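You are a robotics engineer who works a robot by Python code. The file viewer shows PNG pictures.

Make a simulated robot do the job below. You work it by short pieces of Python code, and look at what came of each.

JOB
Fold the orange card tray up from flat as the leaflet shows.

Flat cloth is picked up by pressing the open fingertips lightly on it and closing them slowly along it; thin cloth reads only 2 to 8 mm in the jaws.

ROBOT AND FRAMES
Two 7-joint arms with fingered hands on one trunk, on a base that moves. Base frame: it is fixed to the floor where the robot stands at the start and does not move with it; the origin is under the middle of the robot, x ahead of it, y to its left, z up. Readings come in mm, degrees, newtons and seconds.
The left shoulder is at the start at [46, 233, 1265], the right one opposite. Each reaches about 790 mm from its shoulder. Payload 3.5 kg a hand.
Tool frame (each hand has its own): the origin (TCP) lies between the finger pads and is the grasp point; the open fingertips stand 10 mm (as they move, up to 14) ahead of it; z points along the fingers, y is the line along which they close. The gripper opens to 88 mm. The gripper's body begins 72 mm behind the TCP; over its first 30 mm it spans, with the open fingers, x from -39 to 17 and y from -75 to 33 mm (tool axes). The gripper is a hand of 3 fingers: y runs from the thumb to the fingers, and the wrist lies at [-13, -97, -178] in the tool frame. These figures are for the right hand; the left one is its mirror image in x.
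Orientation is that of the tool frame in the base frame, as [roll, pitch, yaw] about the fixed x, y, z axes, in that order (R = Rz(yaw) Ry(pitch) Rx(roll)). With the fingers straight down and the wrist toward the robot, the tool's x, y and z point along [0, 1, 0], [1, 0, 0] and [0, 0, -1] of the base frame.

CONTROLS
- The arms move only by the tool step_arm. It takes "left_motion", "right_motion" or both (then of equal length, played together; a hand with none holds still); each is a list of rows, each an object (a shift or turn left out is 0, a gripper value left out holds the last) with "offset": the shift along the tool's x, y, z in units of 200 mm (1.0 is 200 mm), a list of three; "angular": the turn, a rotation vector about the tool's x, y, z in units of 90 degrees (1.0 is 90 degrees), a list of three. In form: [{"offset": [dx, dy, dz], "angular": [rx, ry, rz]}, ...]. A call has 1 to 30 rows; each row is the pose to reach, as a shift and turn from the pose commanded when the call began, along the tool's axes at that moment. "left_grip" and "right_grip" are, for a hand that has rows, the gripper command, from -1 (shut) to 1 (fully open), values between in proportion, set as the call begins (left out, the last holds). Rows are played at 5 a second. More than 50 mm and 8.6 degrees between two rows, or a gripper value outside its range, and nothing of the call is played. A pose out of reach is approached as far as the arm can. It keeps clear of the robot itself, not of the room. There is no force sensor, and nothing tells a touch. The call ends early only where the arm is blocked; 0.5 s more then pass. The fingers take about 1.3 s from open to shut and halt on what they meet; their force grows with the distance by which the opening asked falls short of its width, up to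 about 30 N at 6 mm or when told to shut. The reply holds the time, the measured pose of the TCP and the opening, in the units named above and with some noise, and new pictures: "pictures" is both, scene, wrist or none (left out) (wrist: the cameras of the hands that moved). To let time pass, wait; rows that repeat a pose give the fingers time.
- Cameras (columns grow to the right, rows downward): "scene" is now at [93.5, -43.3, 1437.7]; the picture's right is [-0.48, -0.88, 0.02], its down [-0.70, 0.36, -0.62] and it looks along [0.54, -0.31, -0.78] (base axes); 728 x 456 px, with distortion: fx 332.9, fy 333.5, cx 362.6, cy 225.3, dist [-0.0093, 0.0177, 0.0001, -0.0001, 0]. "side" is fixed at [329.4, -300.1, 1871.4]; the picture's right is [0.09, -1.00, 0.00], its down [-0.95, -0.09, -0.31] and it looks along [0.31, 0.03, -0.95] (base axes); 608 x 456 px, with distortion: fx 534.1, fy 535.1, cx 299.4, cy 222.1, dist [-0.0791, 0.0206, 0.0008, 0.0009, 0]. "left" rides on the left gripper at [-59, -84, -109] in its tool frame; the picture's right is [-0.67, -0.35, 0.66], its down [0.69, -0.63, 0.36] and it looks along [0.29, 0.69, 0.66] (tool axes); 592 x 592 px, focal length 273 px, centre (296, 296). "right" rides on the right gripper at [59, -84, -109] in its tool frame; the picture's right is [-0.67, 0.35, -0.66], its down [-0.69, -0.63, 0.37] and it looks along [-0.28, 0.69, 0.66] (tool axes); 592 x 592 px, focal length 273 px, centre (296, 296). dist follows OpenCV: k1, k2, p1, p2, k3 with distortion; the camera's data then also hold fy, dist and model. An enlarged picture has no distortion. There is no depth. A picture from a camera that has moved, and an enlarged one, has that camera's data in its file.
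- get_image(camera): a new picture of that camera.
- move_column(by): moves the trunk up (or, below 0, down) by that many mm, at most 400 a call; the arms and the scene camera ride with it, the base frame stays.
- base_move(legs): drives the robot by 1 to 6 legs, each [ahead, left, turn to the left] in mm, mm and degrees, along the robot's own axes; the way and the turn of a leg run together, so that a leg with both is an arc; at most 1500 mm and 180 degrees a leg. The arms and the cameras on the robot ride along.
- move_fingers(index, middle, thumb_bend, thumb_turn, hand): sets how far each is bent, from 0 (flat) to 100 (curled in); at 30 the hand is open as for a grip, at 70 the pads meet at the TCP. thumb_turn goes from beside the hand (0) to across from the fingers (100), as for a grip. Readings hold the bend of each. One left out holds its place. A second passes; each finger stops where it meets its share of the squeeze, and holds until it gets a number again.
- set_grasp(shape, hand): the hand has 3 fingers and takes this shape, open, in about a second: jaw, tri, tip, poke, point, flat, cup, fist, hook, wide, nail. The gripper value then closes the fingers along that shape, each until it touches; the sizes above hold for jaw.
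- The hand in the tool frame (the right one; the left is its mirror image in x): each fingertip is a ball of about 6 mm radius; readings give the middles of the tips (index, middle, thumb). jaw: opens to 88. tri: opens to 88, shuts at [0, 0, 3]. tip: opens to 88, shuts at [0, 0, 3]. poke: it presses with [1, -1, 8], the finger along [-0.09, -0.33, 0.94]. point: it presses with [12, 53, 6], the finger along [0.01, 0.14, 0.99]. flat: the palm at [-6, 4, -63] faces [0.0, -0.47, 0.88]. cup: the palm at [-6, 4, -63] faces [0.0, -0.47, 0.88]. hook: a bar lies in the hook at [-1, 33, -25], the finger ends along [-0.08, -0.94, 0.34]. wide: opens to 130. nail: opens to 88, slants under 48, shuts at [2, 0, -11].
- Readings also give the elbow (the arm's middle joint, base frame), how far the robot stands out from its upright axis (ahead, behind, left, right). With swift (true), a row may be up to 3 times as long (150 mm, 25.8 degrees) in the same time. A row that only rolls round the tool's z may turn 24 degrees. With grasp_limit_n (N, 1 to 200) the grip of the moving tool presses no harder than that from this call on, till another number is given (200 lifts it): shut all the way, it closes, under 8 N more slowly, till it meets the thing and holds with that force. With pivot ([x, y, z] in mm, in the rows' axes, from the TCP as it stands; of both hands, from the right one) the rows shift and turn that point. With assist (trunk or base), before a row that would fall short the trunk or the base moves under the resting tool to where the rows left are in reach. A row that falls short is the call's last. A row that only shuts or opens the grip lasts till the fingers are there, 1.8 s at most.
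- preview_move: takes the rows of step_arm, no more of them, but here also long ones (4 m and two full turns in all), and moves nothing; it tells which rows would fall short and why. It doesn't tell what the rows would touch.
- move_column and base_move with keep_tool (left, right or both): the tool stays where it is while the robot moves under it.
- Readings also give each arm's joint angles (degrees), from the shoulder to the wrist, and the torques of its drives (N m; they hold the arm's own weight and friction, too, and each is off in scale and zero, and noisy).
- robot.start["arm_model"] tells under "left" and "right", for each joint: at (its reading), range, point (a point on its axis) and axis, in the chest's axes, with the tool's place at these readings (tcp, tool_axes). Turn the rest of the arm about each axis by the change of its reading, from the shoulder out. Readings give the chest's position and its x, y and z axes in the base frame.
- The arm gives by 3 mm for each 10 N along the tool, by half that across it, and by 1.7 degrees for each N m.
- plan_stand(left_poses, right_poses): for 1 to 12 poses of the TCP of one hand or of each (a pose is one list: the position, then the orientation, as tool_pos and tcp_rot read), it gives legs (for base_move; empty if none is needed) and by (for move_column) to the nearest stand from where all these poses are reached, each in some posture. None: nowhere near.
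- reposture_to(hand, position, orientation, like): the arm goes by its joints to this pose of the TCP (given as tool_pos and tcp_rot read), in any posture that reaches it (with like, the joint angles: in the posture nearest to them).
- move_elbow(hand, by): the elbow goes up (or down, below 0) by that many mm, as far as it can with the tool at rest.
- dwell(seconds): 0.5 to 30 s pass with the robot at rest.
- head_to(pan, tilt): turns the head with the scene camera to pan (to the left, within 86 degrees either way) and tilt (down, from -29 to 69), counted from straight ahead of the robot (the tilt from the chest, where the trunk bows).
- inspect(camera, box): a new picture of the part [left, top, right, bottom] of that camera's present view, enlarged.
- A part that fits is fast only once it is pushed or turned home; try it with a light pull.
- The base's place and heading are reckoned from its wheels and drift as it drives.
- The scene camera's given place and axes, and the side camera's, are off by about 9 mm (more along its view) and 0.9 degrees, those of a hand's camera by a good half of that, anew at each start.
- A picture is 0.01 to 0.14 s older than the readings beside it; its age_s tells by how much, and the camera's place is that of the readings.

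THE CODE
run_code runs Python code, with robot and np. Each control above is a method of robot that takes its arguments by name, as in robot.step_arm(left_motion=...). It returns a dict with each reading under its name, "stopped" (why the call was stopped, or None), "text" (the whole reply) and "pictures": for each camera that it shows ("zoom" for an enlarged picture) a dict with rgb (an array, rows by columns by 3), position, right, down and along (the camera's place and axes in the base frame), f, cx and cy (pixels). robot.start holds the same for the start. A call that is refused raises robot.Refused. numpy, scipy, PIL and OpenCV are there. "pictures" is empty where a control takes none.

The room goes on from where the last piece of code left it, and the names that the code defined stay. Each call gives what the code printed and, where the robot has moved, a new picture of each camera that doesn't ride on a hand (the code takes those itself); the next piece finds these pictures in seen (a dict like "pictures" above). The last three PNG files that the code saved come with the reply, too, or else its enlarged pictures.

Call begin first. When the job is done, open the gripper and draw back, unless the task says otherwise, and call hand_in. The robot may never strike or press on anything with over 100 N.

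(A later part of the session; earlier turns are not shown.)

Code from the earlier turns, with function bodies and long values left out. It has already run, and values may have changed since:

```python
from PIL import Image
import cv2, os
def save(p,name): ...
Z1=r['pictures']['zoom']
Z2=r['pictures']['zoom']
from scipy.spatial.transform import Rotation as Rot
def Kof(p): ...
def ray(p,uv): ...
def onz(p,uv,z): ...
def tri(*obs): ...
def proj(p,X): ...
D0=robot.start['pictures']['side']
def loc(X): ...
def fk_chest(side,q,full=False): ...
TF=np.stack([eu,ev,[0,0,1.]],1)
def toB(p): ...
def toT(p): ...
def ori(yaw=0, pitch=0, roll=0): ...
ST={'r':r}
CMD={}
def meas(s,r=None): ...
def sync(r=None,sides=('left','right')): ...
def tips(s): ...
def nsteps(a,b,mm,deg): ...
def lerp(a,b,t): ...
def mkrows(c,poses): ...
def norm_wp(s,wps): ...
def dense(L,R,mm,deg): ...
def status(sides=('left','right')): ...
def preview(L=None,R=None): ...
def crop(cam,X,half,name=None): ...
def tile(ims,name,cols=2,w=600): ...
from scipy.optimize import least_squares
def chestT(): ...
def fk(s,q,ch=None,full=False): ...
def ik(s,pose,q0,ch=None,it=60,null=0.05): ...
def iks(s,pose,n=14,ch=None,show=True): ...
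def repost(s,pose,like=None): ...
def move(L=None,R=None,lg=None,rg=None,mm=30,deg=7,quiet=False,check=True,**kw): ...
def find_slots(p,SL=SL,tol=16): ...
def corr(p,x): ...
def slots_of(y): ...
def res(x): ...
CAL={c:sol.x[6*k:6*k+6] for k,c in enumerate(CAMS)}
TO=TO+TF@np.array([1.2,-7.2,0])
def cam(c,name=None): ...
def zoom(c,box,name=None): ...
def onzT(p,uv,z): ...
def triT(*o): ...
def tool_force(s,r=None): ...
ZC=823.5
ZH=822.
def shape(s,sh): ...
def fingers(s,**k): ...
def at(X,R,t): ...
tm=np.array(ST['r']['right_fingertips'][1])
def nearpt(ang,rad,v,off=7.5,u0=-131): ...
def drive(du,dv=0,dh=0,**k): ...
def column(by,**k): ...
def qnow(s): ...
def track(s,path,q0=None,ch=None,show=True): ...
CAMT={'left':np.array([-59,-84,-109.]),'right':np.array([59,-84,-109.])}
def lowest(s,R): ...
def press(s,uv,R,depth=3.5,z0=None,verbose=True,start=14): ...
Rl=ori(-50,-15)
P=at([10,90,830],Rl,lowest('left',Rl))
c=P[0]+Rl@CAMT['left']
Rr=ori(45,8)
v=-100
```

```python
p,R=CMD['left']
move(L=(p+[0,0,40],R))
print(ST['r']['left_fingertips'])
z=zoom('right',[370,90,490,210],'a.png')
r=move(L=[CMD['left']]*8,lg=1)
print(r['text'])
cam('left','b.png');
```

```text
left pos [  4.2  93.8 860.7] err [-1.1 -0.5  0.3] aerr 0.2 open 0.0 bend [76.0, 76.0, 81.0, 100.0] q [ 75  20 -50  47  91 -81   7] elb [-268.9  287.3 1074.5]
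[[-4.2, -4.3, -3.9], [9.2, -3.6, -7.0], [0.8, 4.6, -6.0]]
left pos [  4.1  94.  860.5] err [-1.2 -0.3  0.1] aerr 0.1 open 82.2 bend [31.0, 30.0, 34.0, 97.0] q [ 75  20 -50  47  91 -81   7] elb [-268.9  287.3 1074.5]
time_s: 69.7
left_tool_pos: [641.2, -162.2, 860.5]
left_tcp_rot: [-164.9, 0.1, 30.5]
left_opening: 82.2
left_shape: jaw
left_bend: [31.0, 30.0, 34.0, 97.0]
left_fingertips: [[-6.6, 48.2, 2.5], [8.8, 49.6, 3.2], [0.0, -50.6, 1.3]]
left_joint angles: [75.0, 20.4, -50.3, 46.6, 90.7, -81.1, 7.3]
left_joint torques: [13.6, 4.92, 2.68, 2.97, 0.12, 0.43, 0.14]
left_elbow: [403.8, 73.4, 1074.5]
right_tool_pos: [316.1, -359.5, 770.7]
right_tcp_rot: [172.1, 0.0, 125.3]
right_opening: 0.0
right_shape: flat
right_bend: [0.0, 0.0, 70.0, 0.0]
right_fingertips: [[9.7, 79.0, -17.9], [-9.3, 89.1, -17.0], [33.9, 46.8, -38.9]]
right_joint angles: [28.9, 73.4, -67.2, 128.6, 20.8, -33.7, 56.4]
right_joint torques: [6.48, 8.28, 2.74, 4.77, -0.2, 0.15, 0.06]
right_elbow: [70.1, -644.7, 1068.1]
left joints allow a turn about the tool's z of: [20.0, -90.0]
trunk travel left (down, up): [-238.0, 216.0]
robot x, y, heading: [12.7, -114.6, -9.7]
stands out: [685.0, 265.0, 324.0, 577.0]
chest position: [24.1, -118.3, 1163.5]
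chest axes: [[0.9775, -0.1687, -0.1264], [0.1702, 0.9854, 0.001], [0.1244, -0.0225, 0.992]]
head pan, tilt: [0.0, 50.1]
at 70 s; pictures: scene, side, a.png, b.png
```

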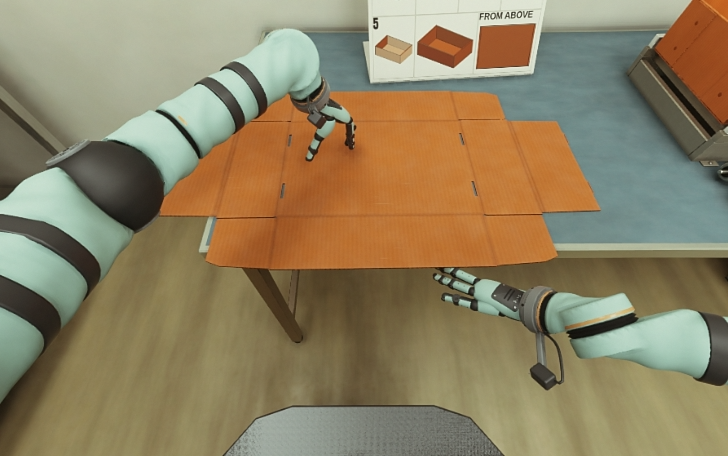

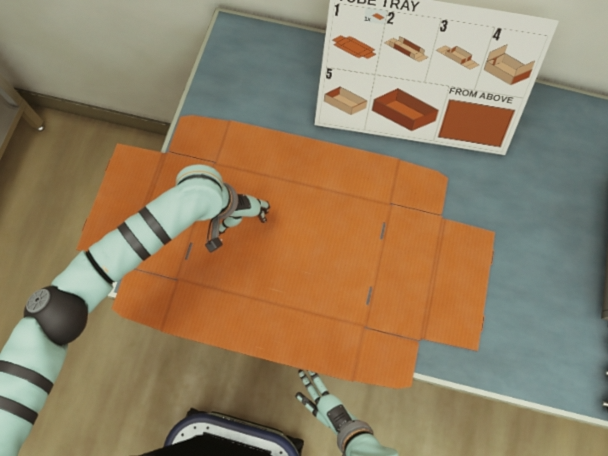

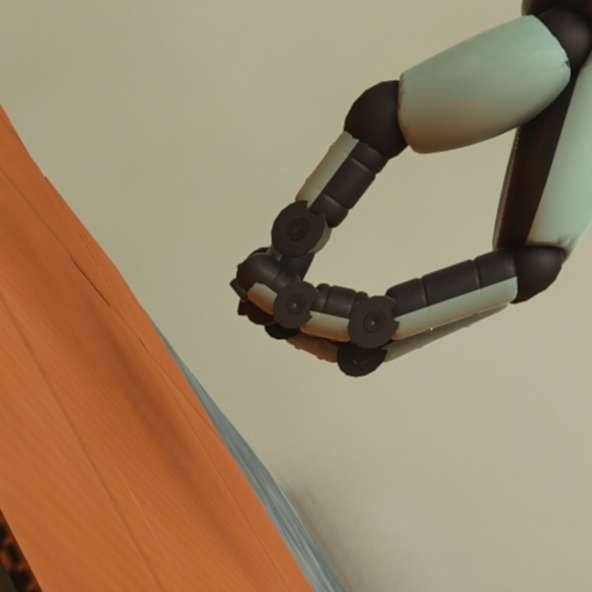

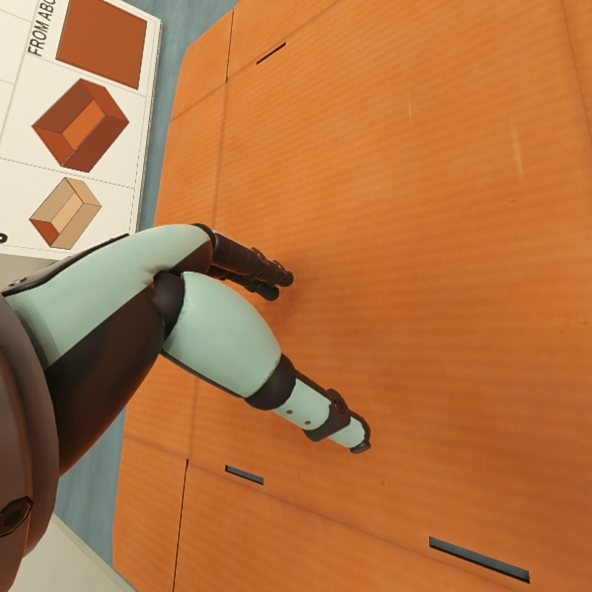

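```python
HW,HL=131.5,192.0; WH=105.5; EL=108; EH=111; SW=8; FH=103
TR=dict(u=0.,v=0.,yaw=0.,near=0,far=0,eNL=0,eNR=0,eFL=0,eFR=0,L=[0,0,0],R=[0,0,0])
def trR(T=None): T=T or TR; return Rot.from_euler('z',T['yaw'],degrees=True).as_matrix()
def tw(X,T=None):
    T=T or TR; return np.array(X,float)@trR(T).T+[T['u'],T['v'],0]
def wt(X,T=None):
    T=T or TR; return (np.array(X,float)-[T['u'],T['v'],0])@trR(T)
def model(T=None):
    T=T or TR; P={}
    P['floor']=[[HW,HL,ZH],[HW,-HL,ZH],[-HW,-HL,ZH],[-HW,HL,ZH]]
    for i,(a,b) in enumerate(((1,1),(-1,1),(1,-1),(-1,-1))):
        P['slot%d'%i]=[[a*51.5,b*186.5,ZC],[a*86.5,b*186.5,ZC]]
    for nm,sg,k in (('near',-1,'N'),('far',1,'F')):
        a=np.radians(T[nm]);d=np.array([sg*np.cos(a),0,np.sin(a)]);n=np.array([-sg*np.sin(a),0,np.cos(a)])
        o=np.array([sg*HW,0,ZH]);y=np.array([0,1.,0]);hl=HL-2
        P[nm]=[o+hl*y,o+hl*y+WH*d,o-hl*y+WH*d,o-hl*y]
        for s2,k2 in ((1,'L'),(-1,'R')):
            b=np.radians(T['e'+k+k2]);e=s2*y*np.cos(b)+n*np.sin(b);h=o+s2*hl*y
            P['e'+k+k2]=[h+d*2,h+d*2+e*EL,h+d*87+e*EL,h+d*98+e*(EL-24),h+d*(WH-1)]
    for k,sg in (('L',1),('R',-1)):
        o=np.array([0,sg*HL,ZH]);x=np.array([1.,0,0]);a=0
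        for j,(ln,w) in enumerate(((EH,130),(SW,126),(FH,124))):
            a+=np.radians(T[k][j]);d=np.array([0,sg*np.cos(a),np.sin(a)])
            P[k+str(j)]=[o+w*x,o+w*x+ln*d,o-w*x+ln*d,o-w*x];o=o+ln*d
    return {k:tw(np.array(v),T) for k,v in P.items()}
def toBs(X): return TO+np.array(X)@TF.T
def overlay(p,name=None,T=None,scale=1,pts=None):
    im=np.ascontiguousarray(p['rgb'].copy())
    if scale!=1: im=cv2.resize(im,None,fx=scale,fy=scale,interpolation=cv2.INTER_CUBIC)
    for k,v in model(T).items():
        for i in range(len(v)):
            X=toBs(np.linspace(v[i],v[(i+1)%len(v)],9));ok=(X-p['position'])@p['along']>25
            uv=(proj(p,X)+0.5)*scale-0.5
            for j in range(8):
                if ok[j] and ok[j+1] and np.abs(uv[j:j+2]).max()<5000: cv2.line(im,tuple((uv[j]*16).astype(int)),tuple((uv[j+1]*16).astype(int)),(0,255,255) if j%2==0 else (0,0,255),1,cv2.LINE_AA,4) if j%2==0 or len(v)==2 else None
    if pts is not None:
        for q in (proj(p,toBs(np.atleast_2d(pts)))+0.5)*scale-0.5: cv2.circle(im,tuple(q.astype(int)),3,(255,255,0),1)
    if name: Image.fromarray(im).save(name)
    return im
def fit_pose(views,tol=16,z=ZC):
    ob=[]
    for p in views:
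        S=tw(slots_of([0,0,z,0,69.05,186.5]));f=find_slots(p,S,tol);ob+=[(p,i,uv) for i,uv in f.items()]
    def rs(x):
        S=slots_of([x[0],x[1],z,x[2],69.05,186.5]);return np.concatenate([proj(p,toB(S[i]))[0]-uv for p,i,uv in ob])
    s=least_squares(rs,[TR['u'],TR['v'],TR['yaw']],loss='soft_l1');print('fit',s.x,len(ob),'rms %.1f'%np.sqrt(np.mean(s.fun**2)));return s.x
vs=[cam(c) for c in ('left','scene','side')]
for p in vs: x=fit_pose([p],24 if p is vs[0] else 10)
x=fit_pose(vs[1:2],10);TR.update(u=x[0],v=x[1],yaw=x[2])
overlay(vs[1],'a.png',scale=1.6);overlay(cam('right'),'b.png',scale=1.5);overlay(vs[0],'c.png');
```

```text
fit [ 3.  -1.2  1.2] 2 rms 0.8
fit [4.1 0.5 0.8] 4 rms 0.2
fit [4.8 0.3 0.7] 3 rms 0.1
fit [4.1 0.5 0.8] 4 rms 0.2
at 70 s; pictures: a.png, b.png, c.png
```

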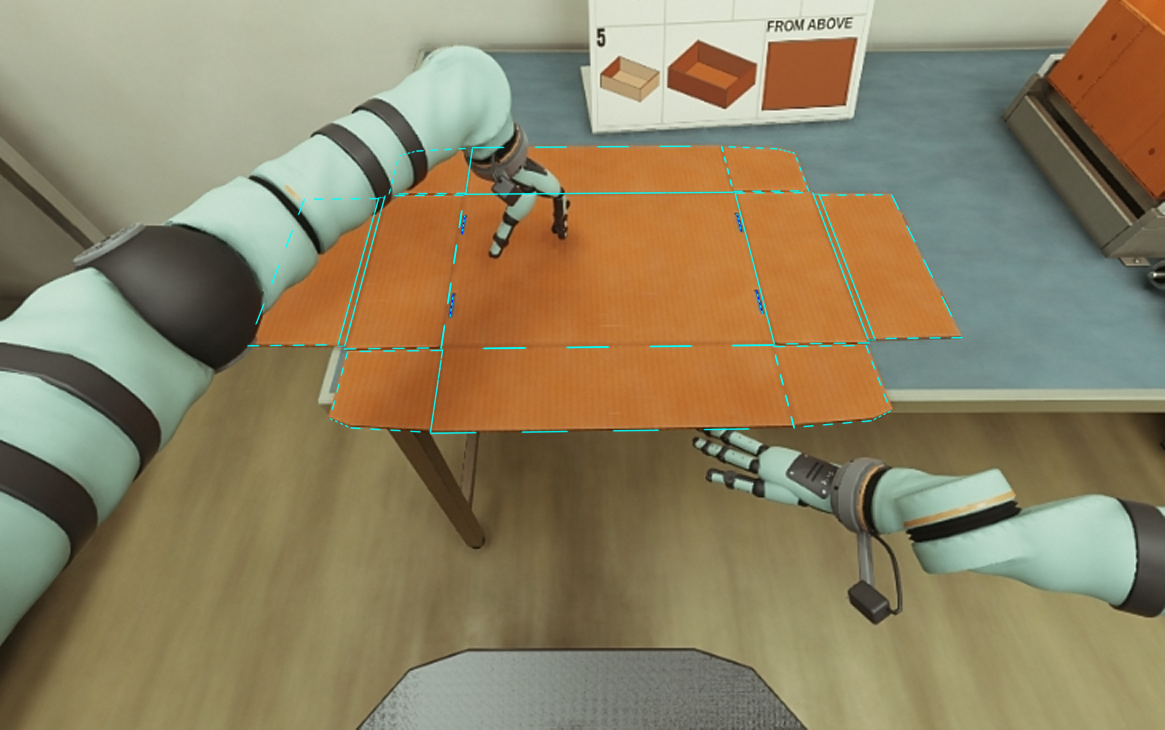

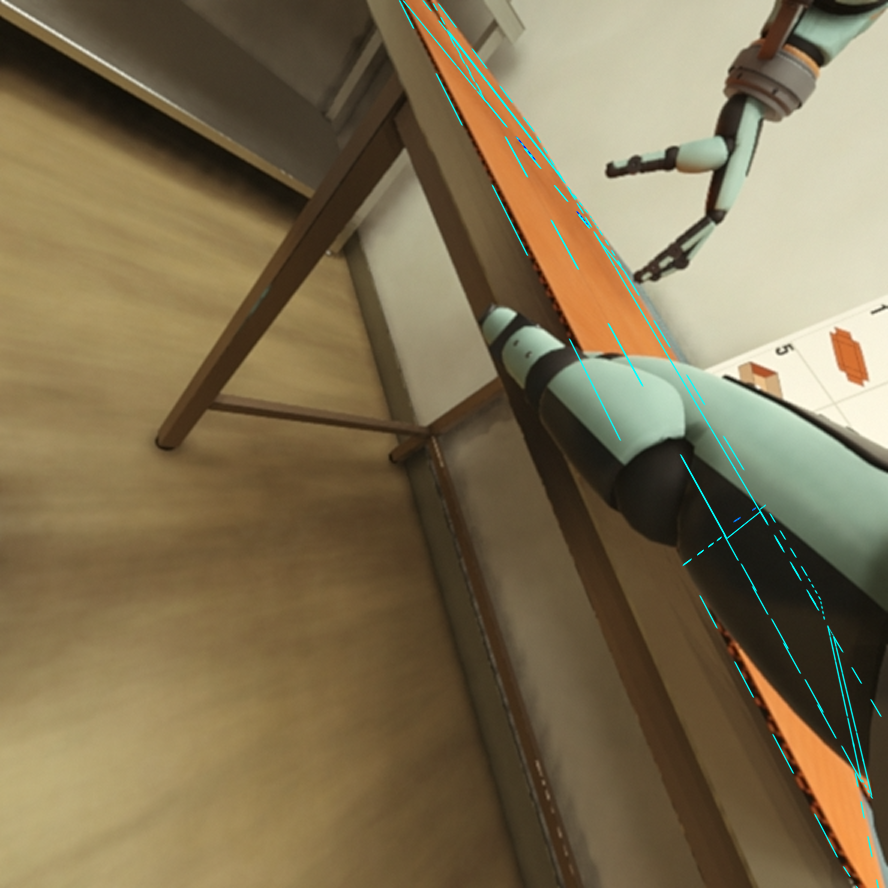

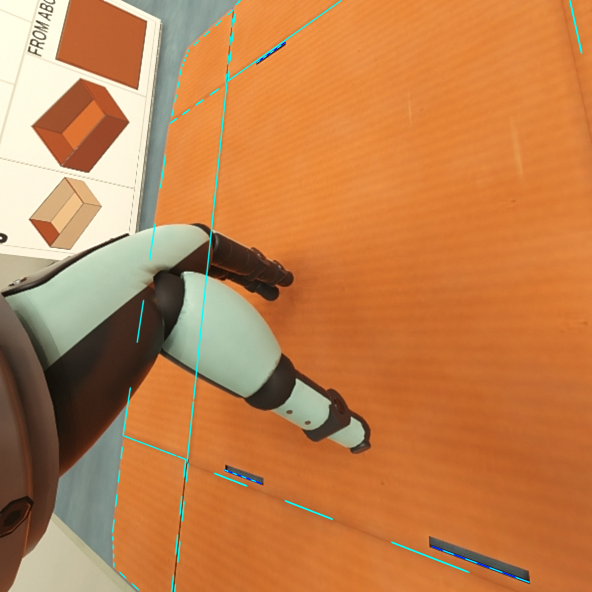

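```python
move(L=[CMD['left']]*6,lg=-0.55,quiet=True)
print(ST['r']['left_fingertips'])
press('left',(10,90),Rl,depth=4)
def nearw(ang,rad,v,off=7.5): return tw(nearpt(ang,rad,v,off,-HW))
v=-100
move(R=[at([-212,v,797],Rr,tm)],mm=10,quiet=True)
print(ST['r']['right_joint torques'])
for a in (0,15,30,45):
    move(R=[at(nearw(a,84,v),Rr,tm)],mm=10,quiet=True)
    print(a,meas('right')[0]-CMD['right'][0],ST['r']['right_joint torques'],ST['r']['right_bend'],'L',meas('left')[0]-CMD['left'][0])
TR['near']=45
overlay(cam('right'),'a.png');overlay(cam('scene'),'b.png',scale=1.4);
```

```text
[[-4.5, 15.3, 2.7], [9.5, 15.9, 3.0], [0.4, -16.1, 2.6]]
left press: e0 [-0.6 -1.6  0.4] e [-0.3 -3.2  3.7] tips [[-1.8, 78.5, 829.2], [9.7, 86.7, 828.8], [-17.1, 104.6, 837.4]] tq [8.79, 5.05, 1.29, 0.33, -0.45, -0.43, 0.01] [63.0, 61.0, 60.0, 100.0]
[7.49, 8.04, 3.73, 4.18, -0.48, 0.19, 0.17]
0 [ 0.2 -0.5 -0.2] [8.95, 8.54, 4.33, 5.24, -0.64, 0.35, 0.18] [0.0, 1.0, 70.0, 0.0] L [-0.3 -2.1  4.5]
15 [0.5 0.6 0.5] [9.4, 8.59, 4.13, 5.49, -0.61, 0.44, 0.08] [0.0, 1.0, 70.0, 0.0] L [-0.1 -2.2  4.9]
30 [ 0.1 -0.7  1.4] [9.76, 8.56, 4.45, 5.22, -0.75, 0.52, 0.09] [0.0, 0.0, 70.0, 0.0] L [ 0.2 -2.1  4.9]
45 [ 0.8  0.6 -0.2] [9.77, 8.51, 4.26, 3.49, -0.59, 0.41, 0.06] [0.0, 1.0, 70.0, 0.0] L [ 0.2 -2.   4.9]
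at 79 s; pictures: scene, side, a.png, b.png
```

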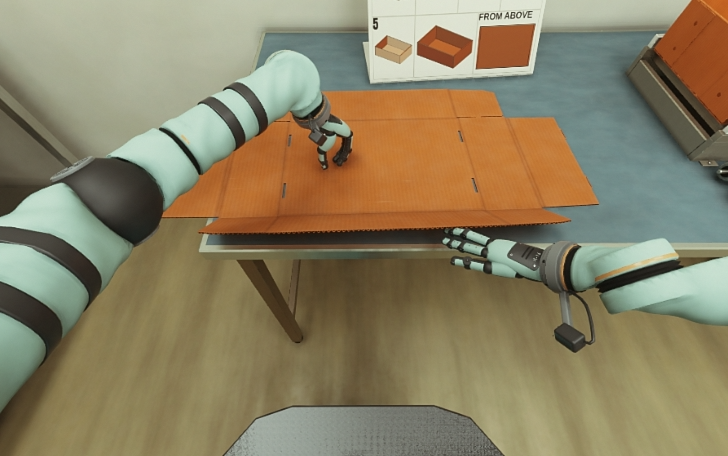

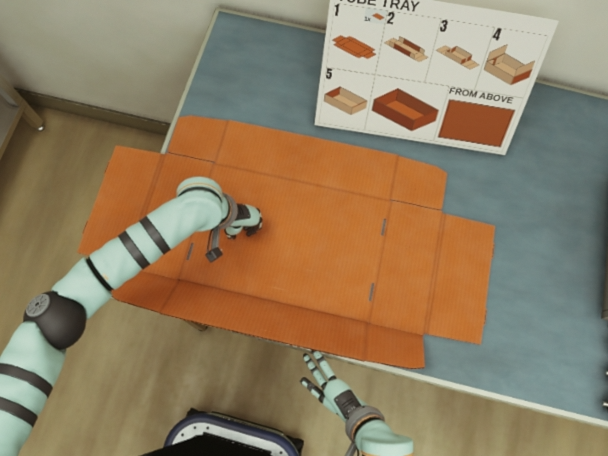

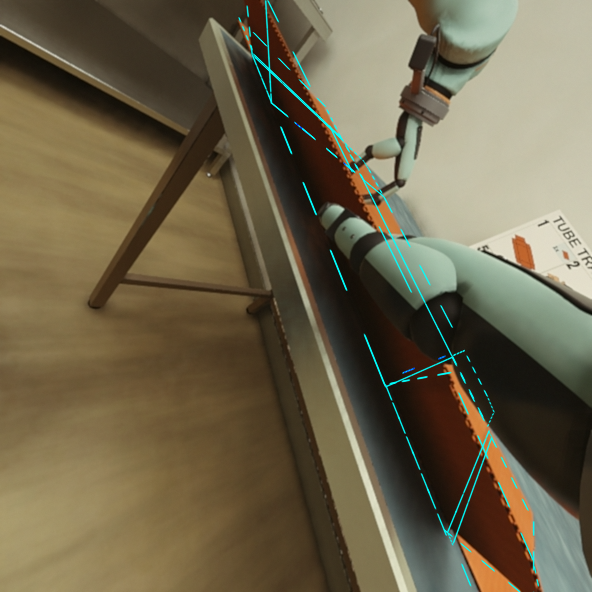

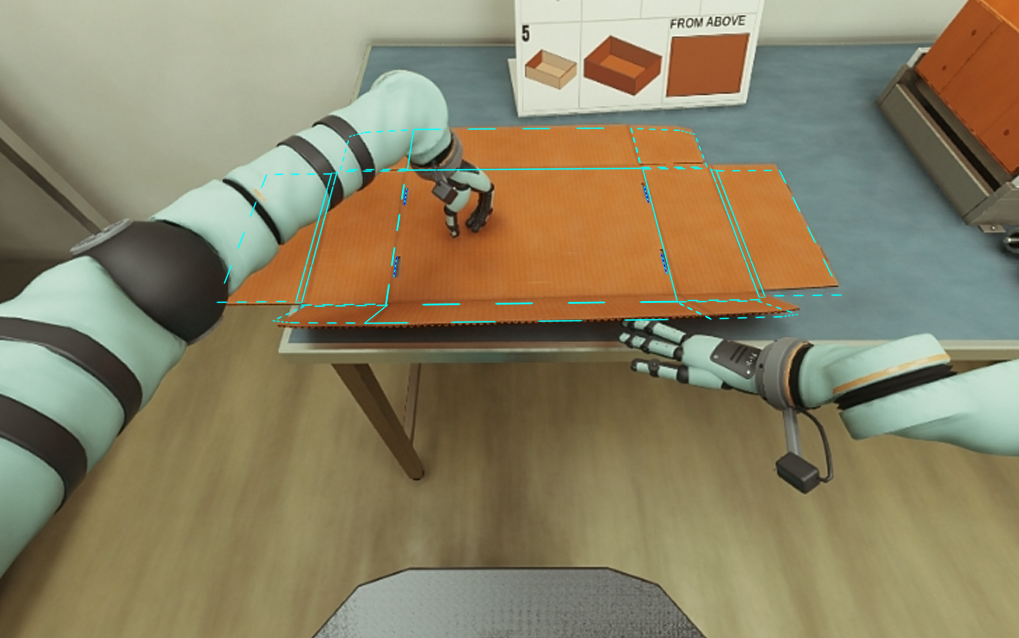

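```python
move(R=[at([-235,v,835],Rr,tm)],mm=10)
def upd(cams=('scene','side'),tol=10):
    vs=[cam(c) for c in cams];x=fit_pose(vs,tol);TR.update(u=x[0],v=x[1],yaw=x[2]);return vs
vs=upd()
TR['near']=25
overlay(cam('right'),'a.png');overlay(vs[0],'b.png',scale=1.4);
```

```text
right pos [-304.  -153.9  809.3] err [-1.6  0.4  2.3] aerr 0.2 open 0.0 bend [1.0, 0.0, 70.0, 0.0] q [ 30  80 -67 138  22 -38  61] elb [-484.2 -483.8 1093.4]
fit [ 8.8 -0.8  2.1] 7 rms 0.2
at 80 s; pictures: scene, side, a.png, b.png
```

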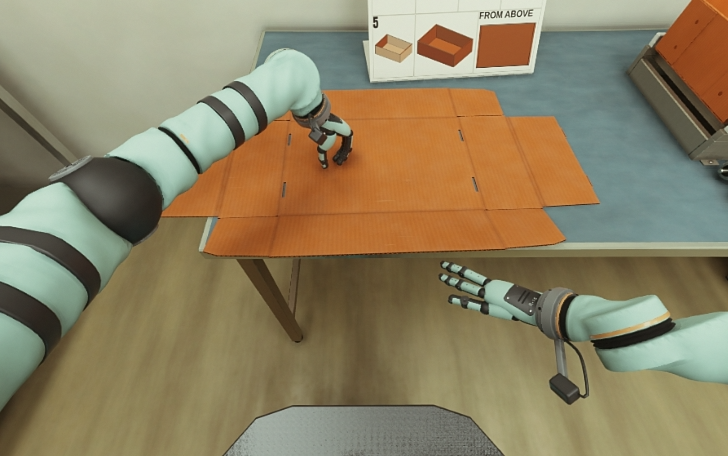

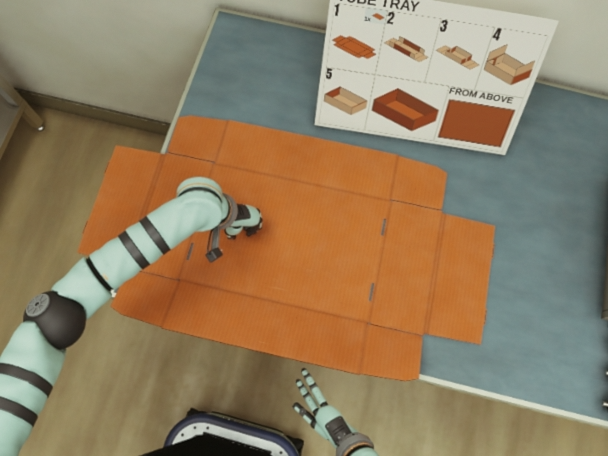

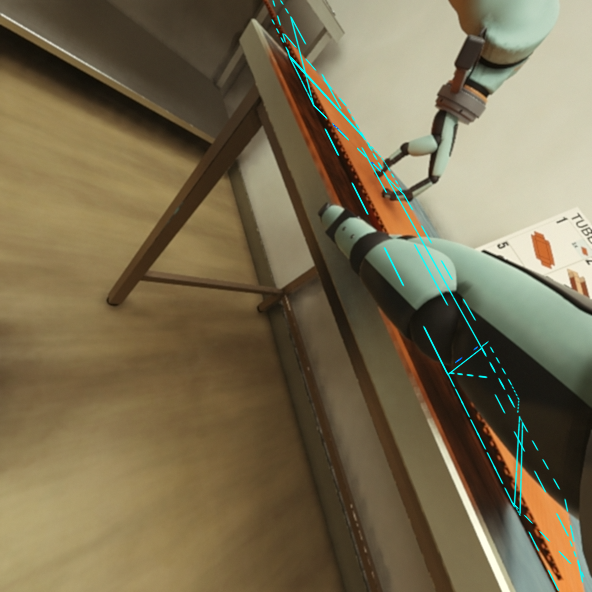

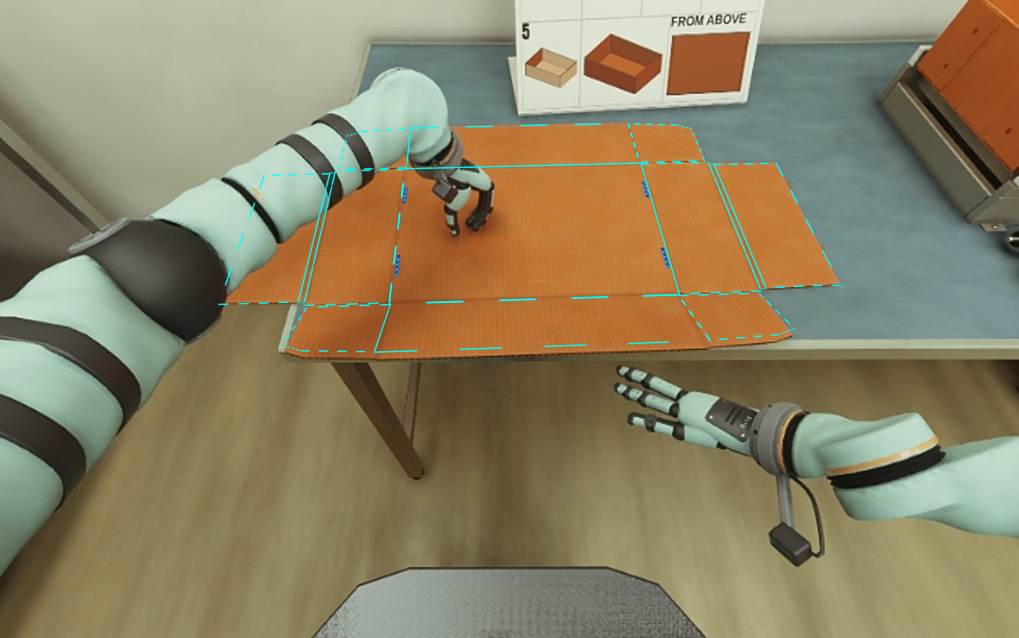

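```python
def lift(s,dz,**k):
    p,R=CMD[s];return move(**{('L' if s=='left' else 'R'):(p+[0,0,dz],R)},**k)
lift('left',20,quiet=True)
Rl=ori(-50,-12)
press('left',(25,25),Rl,depth=4.5)
v=10
path=[at([-235,v,828],Rr,tm),at(nearw(17,86,v),Rr,tm)]+[at(nearw(a,84,v),Rr,tm) for a in (30,45,60,75,90,105,115)]
preview(R=path)
move(R=path[:1],quiet=True)
move(R=path[1:7],mm=10)
vs=upd(tol=8);TR['near']=90
print(ST['r']['right_joint torques'],ST['r']['right_bend'],'L',meas('left')[0]-CMD['left'][0])
overlay(cam('right'),'a.png');overlay(vs[0],'b.png',scale=1.4);
```

```text
left press: e0 [ 0.5 -1.1 -1.3] e [ 2.7 -1.6  3.5] tips [[26.2, 23.9, 830.6], [38.0, 32.9, 830.6], [10.6, 51.6, 838.0]] tq [10.55, 4.67, 0.63, 1.67, -0.32, -0.05, 0.04] [62.0, 61.0, 60.0, 100.0]
every row is in reach
right fingertips at the last pose, as now bent (base frame): [[512.0, -224.0, 903.0], [530.0, -232.0, 902.0], [469.0, -223.0, 919.0]]
right pos [-197.6  -49.5  878.9] err [0.2 0.9 0.9] aerr 0.4 open 0.0 bend [0.0, 0.0, 70.0, 0.0] q [ 56  60 -65 127  53 -58  59] elb [-362.4 -416.9 1076.6]
fit [19.3 -1.   2.1] 3 rms 0.2
[12.77, 5.88, 5.21, 2.07, -1.24, 0.17, 0.27] [0.0, 0.0, 70.0, 0.0] L [ 2.3 -1.1  4.5]
at 89 s; pictures: scene, side, a.png, b.png
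```

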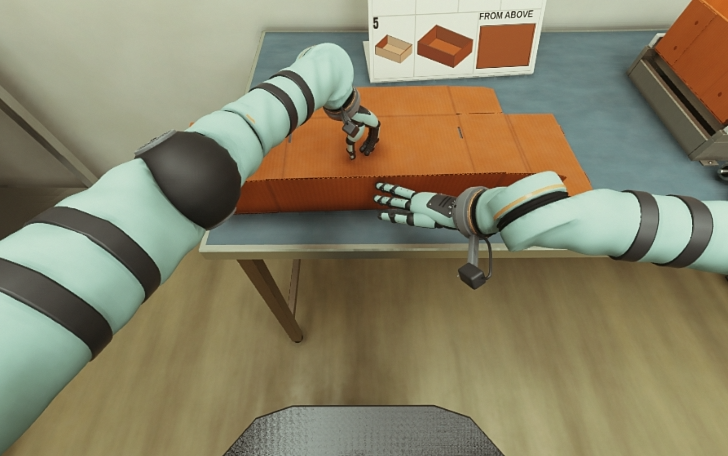

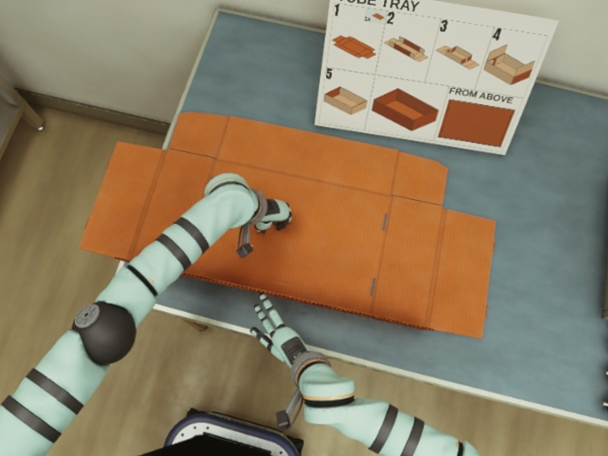

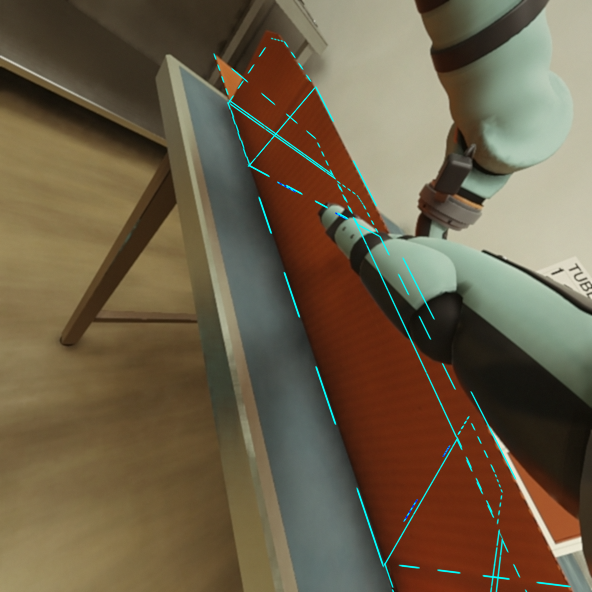

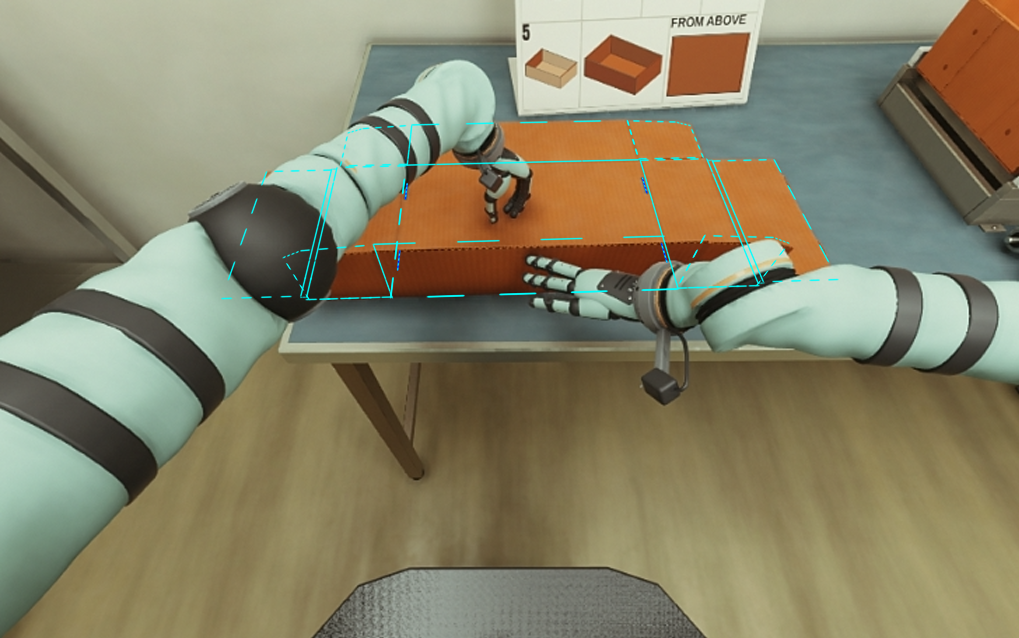

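```python
D1=vs[1]
LEAF=[onzT(D1,(314,125),821),onzT(D1,(505,155),821)];print('leaflet foot',LEAF)
print('table NL',onzT(corr(Z1,CAL['side']),(173,364),820.5),'N',onzT(corr(Z2,CAL['side']),(306,410),820.5),onzT(corr(D0,CAL['side']),(607,420),820.5),'FL',onzT(corr(D0,CAL['side']),(217,7),820.5))
def rel(s,d): return (CMD[s][0]+np.array(d,float),CMD[s][1])
move(L=rel('left',[-30,0,0]),R=rel('right',[-30,0,0]),mm=5)
vs=upd(tol=16); print(tips('left'),ST['r']['left_joint torques'])
robot.dwell(seconds=3)
vs=upd(tol=8)
```

```text
leaflet foot [array([275.7,  10. , 821. ]), array([ 314.9, -410.3,  821. ])]
table NL [-197.1  311.8  820.5] N [-193.4 -302.   820.5] [-180.7 -681.4  820.5] FL [526.6 314.7 820.5]
left pos [-11.5  39.8 836. ] err [ 0.2 -0.1  2.7] aerr 0.5 open 20.7 bend [61.0, 61.0, 60.0, 100.0] q [ 73  16 -53  49  85 -74  11] elb [-272.6  264.5 1057.2]
right pos [-226.4  -49.4  880.7] err [1.4 0.9 2.7] aerr 0.2 open 0.0 bend [0.0, 0.0, 70.0, 0.0] q [ 53  60 -65 133  50 -63  64] elb [-377.3 -419.  1068.4]
fit [18.9 -1.   2.2] 6 rms 0.3
[[ -6.5  25.9 829.4]
 [  5.4  34.5 829.9]
 [-21.5  52.  838. ]] [9.65, 2.45, 1.43, 1.18, 0.17, -0.48, 0.0]
fit [18.8 -1.1  2.2] 6 rms 0.2
at 94 s; pictures: scene, side
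```

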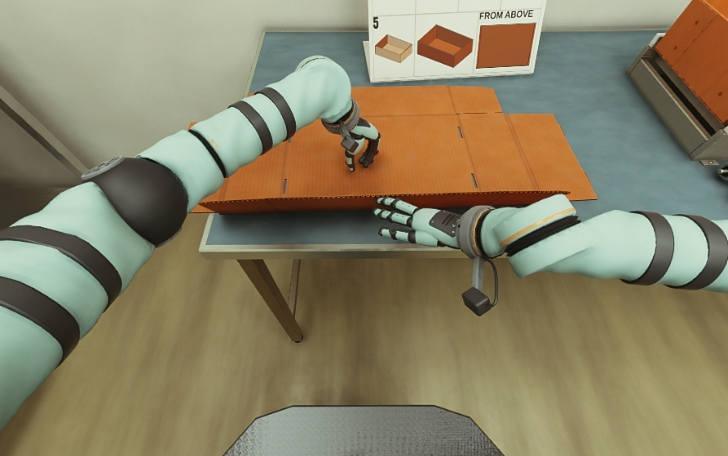

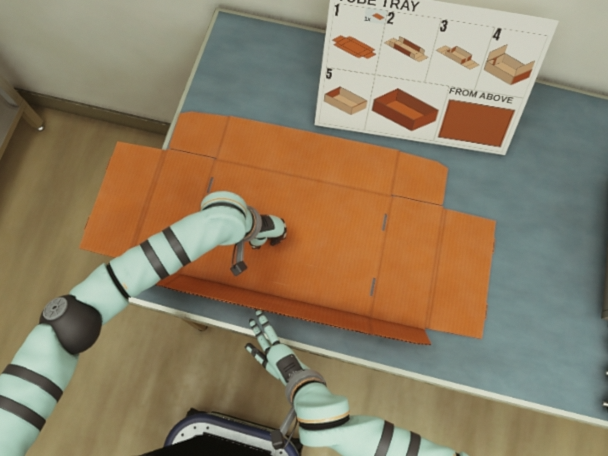

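```python
move(L=rel('left',[0,0,60]),R=rel('right',[-40,-120,20]),quiet=True)
move(L=([-20,60,930],ori(-60)),lg=1,quiet=True)
drive(55,0)
shape('left','wide')
Rl=ori(-70,0)
def press_tcp(s,uv,R,depth=3.5,z0=None,start=14):
    z0=ZC if z0 is None else z0
    t=lowest(s,R);h=-(R@t)[2];k='L' if s=='left' else 'R'
    move(**{k:([uv[0],uv[1],z0+6+h+start],R)},quiet=True)
    e0=meas(s)[0]-CMD[s][0];t0=ST['r'][s+'_joint torques']
    move(**{k:([uv[0],uv[1],z0+6+h-depth-e0[2]],R)},mm=6,quiet=True)
    print(s,'press: e0',e0,'e',meas(s)[0]-CMD[s][0],'tips',tips(s).round(1).tolist(),'dtq',np.array(ST['r'][s+'_joint torques'])-t0,ST['r'][s+'_bend'])
press_tcp('left',(55,30),Rl,depth=5)
vs=upd(tol=10)
move(L=rel('left',[-30,0,0]),mm=5)
print(tips('left'),ST['r']['left_joint torques'])
x=fit_pose([cam('side')],20)
cam('right','a.png');
```

```text
base [-565.9   35.7    0. ] -0.3200000000000003
left wide [13.0, 15.0, 0.0, 100.0] [[-5.2, 69.4, -12.0], [8.3, 71.3, -11.4], [0.1, -70.1, -13.0]]
left press: e0 [-1.1 -0.7 -1.8] e [-0.9 -0.7 -0. ] tips [[72.9, -37.7, 827.4], [88.0, -34.4, 827.3], [29.6, 95.9, 828.5]] dtq [-2.3 -2.6 -1.3 -1.7 -0.3 -0.5 -0.1] [13.0, 14.0, 0.0, 100.0]
fit [30.5 -5.5  4.1] 6 rms 0.2
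left pos [ 25.7  30.1 815.6] err [0.7 0.1 0.7] aerr 0.6 open 129.3 bend [13.0, 15.0, 0.0, 100.0] q [ 64  18 -45  55  91 -68 -19] elb [-239.6  286.3 1019.1]
[[ 44.6 -36.7 828.3]
 [ 60.  -33.4 826.5]
 [ -0.1  96.2 828.4]] [9.57, 2.87, 1.26, 3.29, 0.04, -0.26, 0.06]
fit [30.1 -5.6  4.2] 3 rms 0.2
at 105 s; pictures: scene, side, a.png
```

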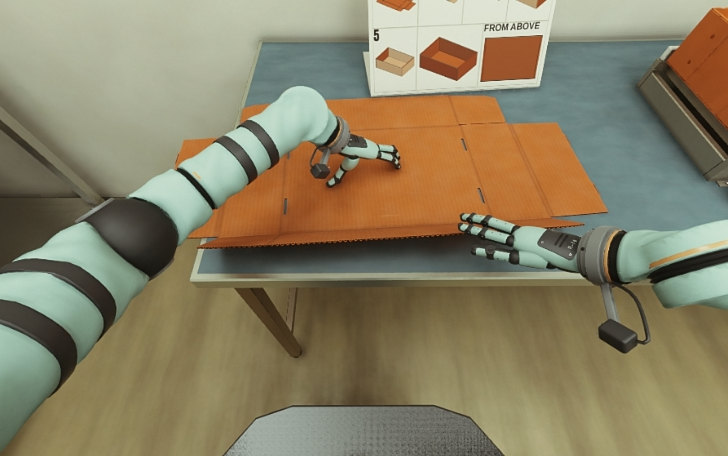

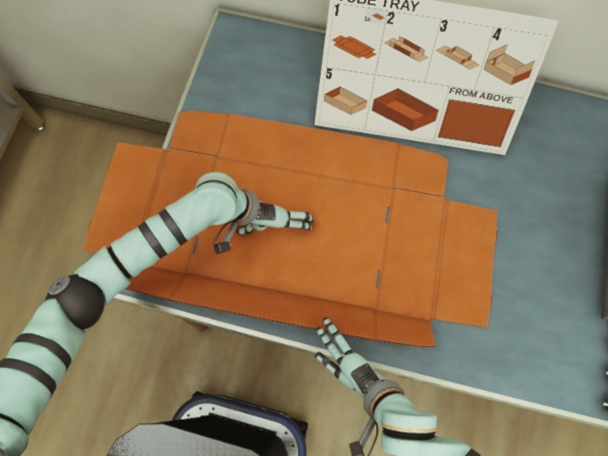

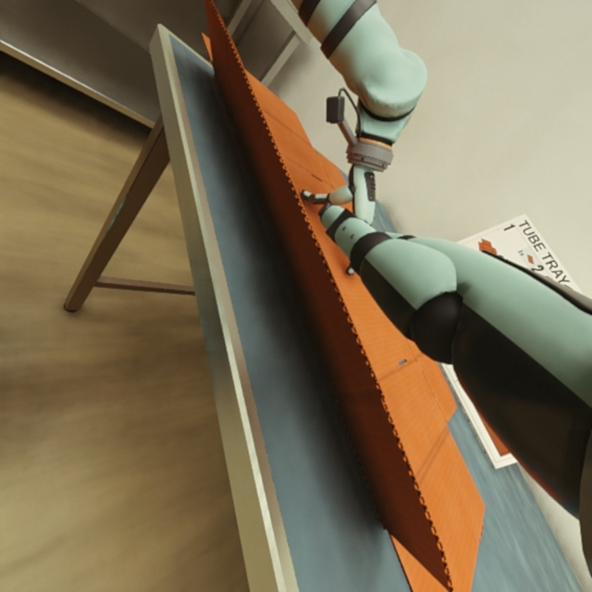

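```python
move(R=rel('right',[-25,-40,0]),mm=15,quiet=True)
move(L=rel('left',[0,0,150]),R=rel('right',[0,-60,80]),quiet=True)
shape('left','jaw');shape('right','jaw')
move(L=([-120,260,1010],ori(-10,0)),R=([-150,-260,1010],ori(20,0)))
drive(-55,60)
vs=upd(tol=14)
TR['near']=60
overlay(vs[0],'a.png',scale=1.5);overlay(cam('left'),'b.png');overlay(cam('right'),'c.png');
```

```text
left jaw [30.0, 30.0, 34.0, 97.0] [[-5.5, 48.3, 2.3], [9.4, 50.0, 3.2], [-0.5, -50.6, 1.9]]
right jaw [30.0, 29.0, 33.0, 97.0] [[4.9, 49.5, 1.8], [-8.7, 51.2, 3.8], [0.1, -50.2, 0.7]]
left pos [-121.5  261.8 1008.9] err [-1.5  1.8 -1.1] aerr 0.4 open 83.3 bend [30.0, 30.0, 34.0, 97.0] q [ 56  80 -40 134  89 -90  86] elb [-356.   541.5 1156.5]
right pos [-150.9 -260.1 1009.6] err [-0.9 -0.1 -0.4] aerr 0.2 open 82.0 bend [30.0, 29.0, 33.0, 97.0] q [ 44 103 -36 133  93 -57  52] elb [-455.1 -491.1 1229.7]
base [-620.9   97.9    0. ] -0.3200000000000003
fit [31.3 -5.6  3.8] 8 rms 0.2
at 119 s; pictures: scene, side, a.png, b.png, c.png
```

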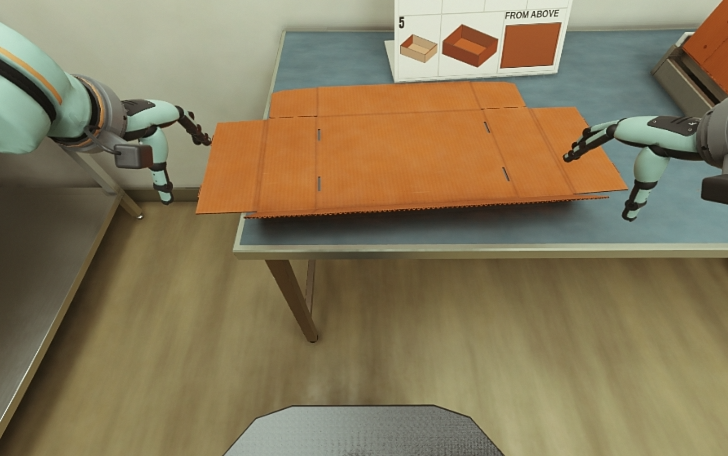

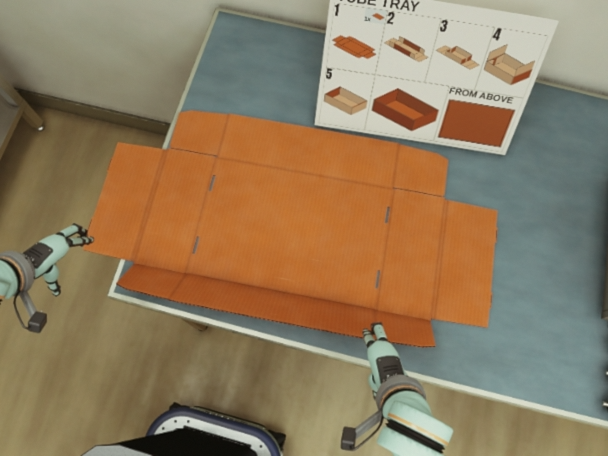

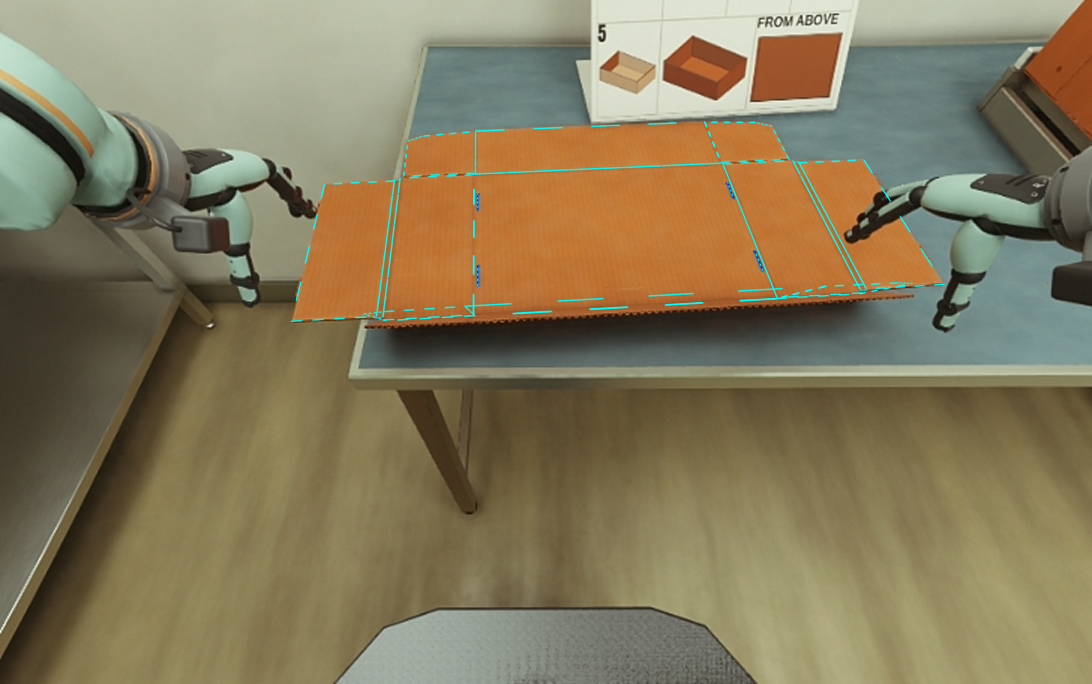

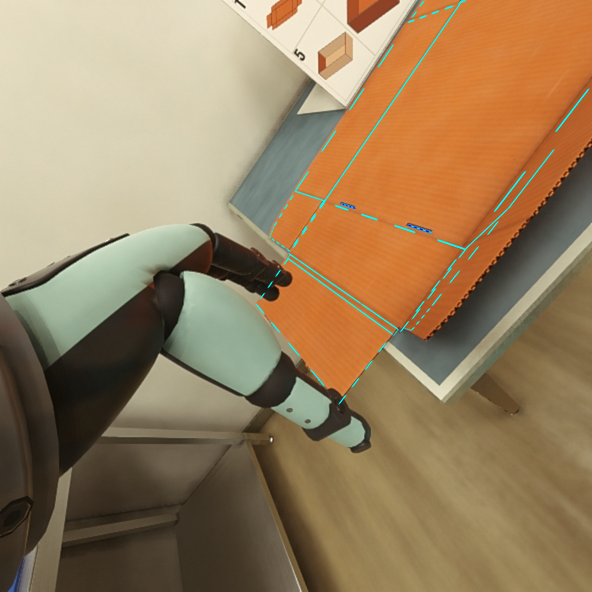

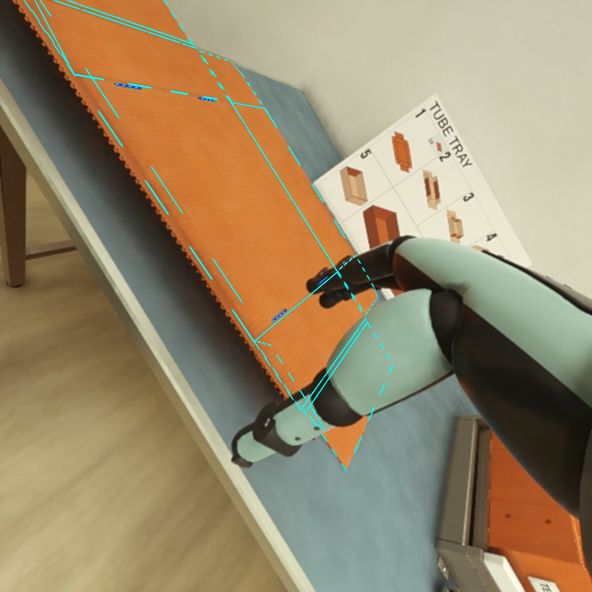

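```python
import copy
def edge_d(p,uv,a,b):
    X=proj(p,toBs(np.linspace(a,b,60)));return np.linalg.norm(X-np.array(uv),axis=1).min()
def fit_angle(key,obs,panel,ia,ib,rng=(0,180),idx=None):
    best=[]
    for a in np.arange(rng[0],rng[1],0.5):
        T=copy.deepcopy(TR)
        if idx is None: T[key]=a
        else: T[key][idx]=a
        m=model(T)[panel];best.append((sum(edge_d(p,uv,m[ia],m[ib])**2 for p,uv in obs),a))
    e,a=min(best);print(key,idx,a,'rms %.1f'%np.sqrt(e/len(obs)));return a
Lc=cam('left')
fit_angle('near',[(Lc,(510,245))],'near',1,2);fit_angle('near',[(vs[0],(400,209))],'near',1,2);fit_angle('near',[(vs[1],(280,321))],'near',1,2)
TR['near']=50
def wallpt(side,ang,rad,v,off=0,T=None):
    sg=-1 if side=='near' else 1;a=np.radians(ang)
    d=np.array([sg*np.cos(a),0,np.sin(a)]);n=np.array([sg*np.sin(a),0,-np.cos(a)])
    return tw(np.array([sg*HW,v,ZH])+d*rad+n*off,T)
T2=dict(TR);T2.update(u=-5,v=150,yaw=0)
for pit in (15,30):
    PL=[(wallpt('near',50,r_,150,T=T),ori(T['yaw'],pit)) for r_,T in ((140,TR),(86,TR),(86,T2))]
    PR=[(wallpt('near',50,r_,-150,T=T),ori(T['yaw'],pit)) for r_,T in ((140,TR),(86,TR),(86,T2))]
    print(pit);track('left',PL);track('right',PR);preview(L=PL,R=PR)
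```

```text
near None 53.0 rms 31.8
near None 51.5 rms 1.8
near None 51.5 rms 0.5
15
   [-200.  129.  929.] [  63   30  -68  129   70 -147  149] err 0 marg 15 [-297.  412. 1023.]
   [-165.  132.  888.] [  54   29  -63  120   48 -128  127] err 0 marg 24 [-325.  417.  982.]
   [-192.  300.  888.] [ 33  63 -49 139  37 -96 106] err 0 marg 5 [-434.  581. 1030.]
   [-180. -170.  929.] [ 31  82 -39 138  43 -72  94] err 0 marg 6 [-477. -428. 1116.]
   [-145. -168.  888.] [ 30  72 -41 128  38 -68  87] err 0 marg 16 [-463. -412. 1068.]
   [-192.    0.  888.] [  32   31  -46  132   34 -118   99] err 0 marg 12 [-419. -262.  923.]
every row is in reach
left fingertips at the last pose, as now bent (base frame): [[529.0, 59.0, 899.0], [532.0, 72.0, 899.0], [435.0, 80.0, 874.0]]
right fingertips at the last pose, as now bent (base frame): [[480.0, -226.0, 899.0], [480.0, -241.0, 898.0], [385.0, -216.0, 875.0]]
30
   [-200.  129.  929.] [  44   23  -64  129   28 -138  124] err 0 marg 15 [-364.  400.  936.]
   [-165.  132.  888.] [  38   22  -60  120   12 -117  110] err 0 marg 24 [-390.  405.  917.]
   [-192.  300.  888.] [ 17  56 -43 139   7 -87  99] err 0 marg 5 [-492.  569.  975.]
   [-180. -170.  929.] [ 16  77 -35 140  14 -67 101] err 0 marg 4 [-511. -429. 1080.]
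   [-145. -168.  888.] [ 17  67 -36 129   9 -61  93] err 0 marg 15 [-502. -408. 1031.]
   [-192.    0.  888.] [ 19  26 -46 132   0 -97  85] err 0 marg 12 [-487. -250.  887.]
every row is in reach
left fingertips at the last pose, as now bent (base frame): [[524.0, 60.0, 911.0], [528.0, 73.0, 911.0], [440.0, 79.0, 862.0]]
right fingertips at the last pose, as now bent (base frame): [[476.0, -226.0, 911.0], [476.0, -240.0, 910.0], [390.0, -216.0, 863.0]]
at 123 s; pictures: scene, side
```

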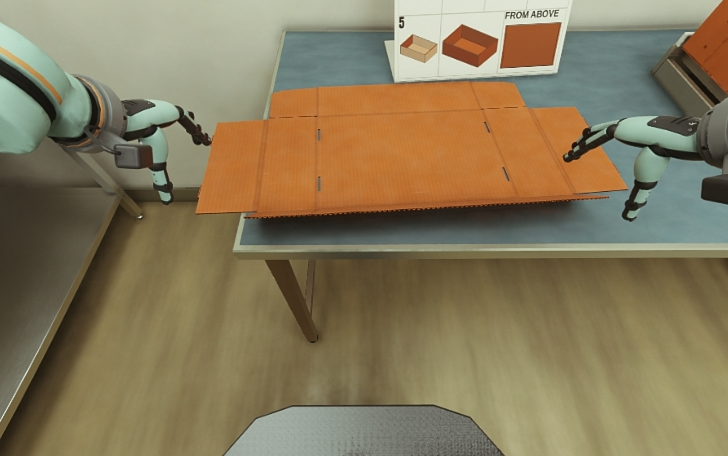

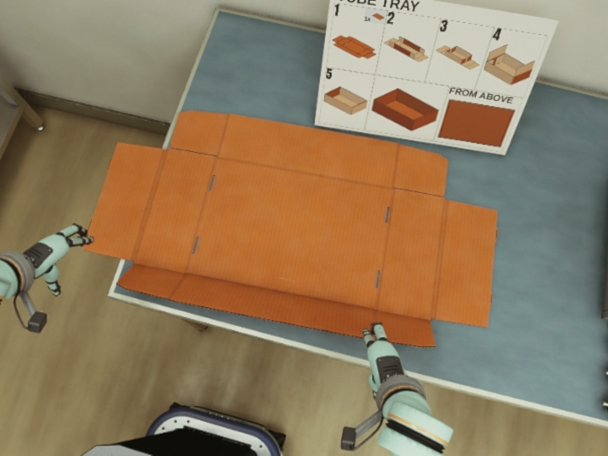

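```python
TR['near']=51.5;pit=34
def PW(r_,v,T=None,off=0):
    T=T or TR; return (wallpt('near',TR['near'],r_,v,off,T=T),ori(T['yaw'],pit))
move(L=[(CMD['left'][0]+[20,-100,-20],ori(0,15)),PW(145,150,off=2)],R=[(CMD['right'][0]+[20,20,-20],ori(10,15)),PW(145,-150,off=2)],lg=0.1,rg=0.1)
move(L=PW(88,150,off=2),R=PW(88,-150,off=2),mm=15)
overlay(cam('left'),'a.png');overlay(cam('right'),'b.png');
```

```text
left pos [-202.6  128.3  935.3] err [-1.  -0.8  1.1] aerr 0.3 open 48.0 bend [48.0, 48.0, 48.0, 100.0] q [  53   27  -73  131   38 -149  142] elb [-330.2  406.5  972.9]
right pos [-183.3 -171.1  933.3] err [-1.8 -0.8 -0.9] aerr 0.4 open 47.4 bend [48.0, 48.0, 49.0, 100.0] q [ 15  78 -36 141   6 -67 105] elb [-515.1 -431.2 1084.6]
left pos [-166.7  131.   891.5] err [-0.6 -0.5  1.9] aerr 0.3 open 48.0 bend [48.0, 48.0, 48.0, 100.0] q [  57   30  -79  121   29 -131  140] elb [-319.2  416.8  991.9]
right pos [-147.  -168.9  890.2] err [-0.9 -1.1  0.6] aerr 0.5 open 47.4 bend [48.0, 48.0, 49.0, 100.0] q [ 19  70 -41 130   0 -61 102] elb [-501.  -416.3 1043.8]
at 129 s; pictures: scene, side, a.png, b.png
```

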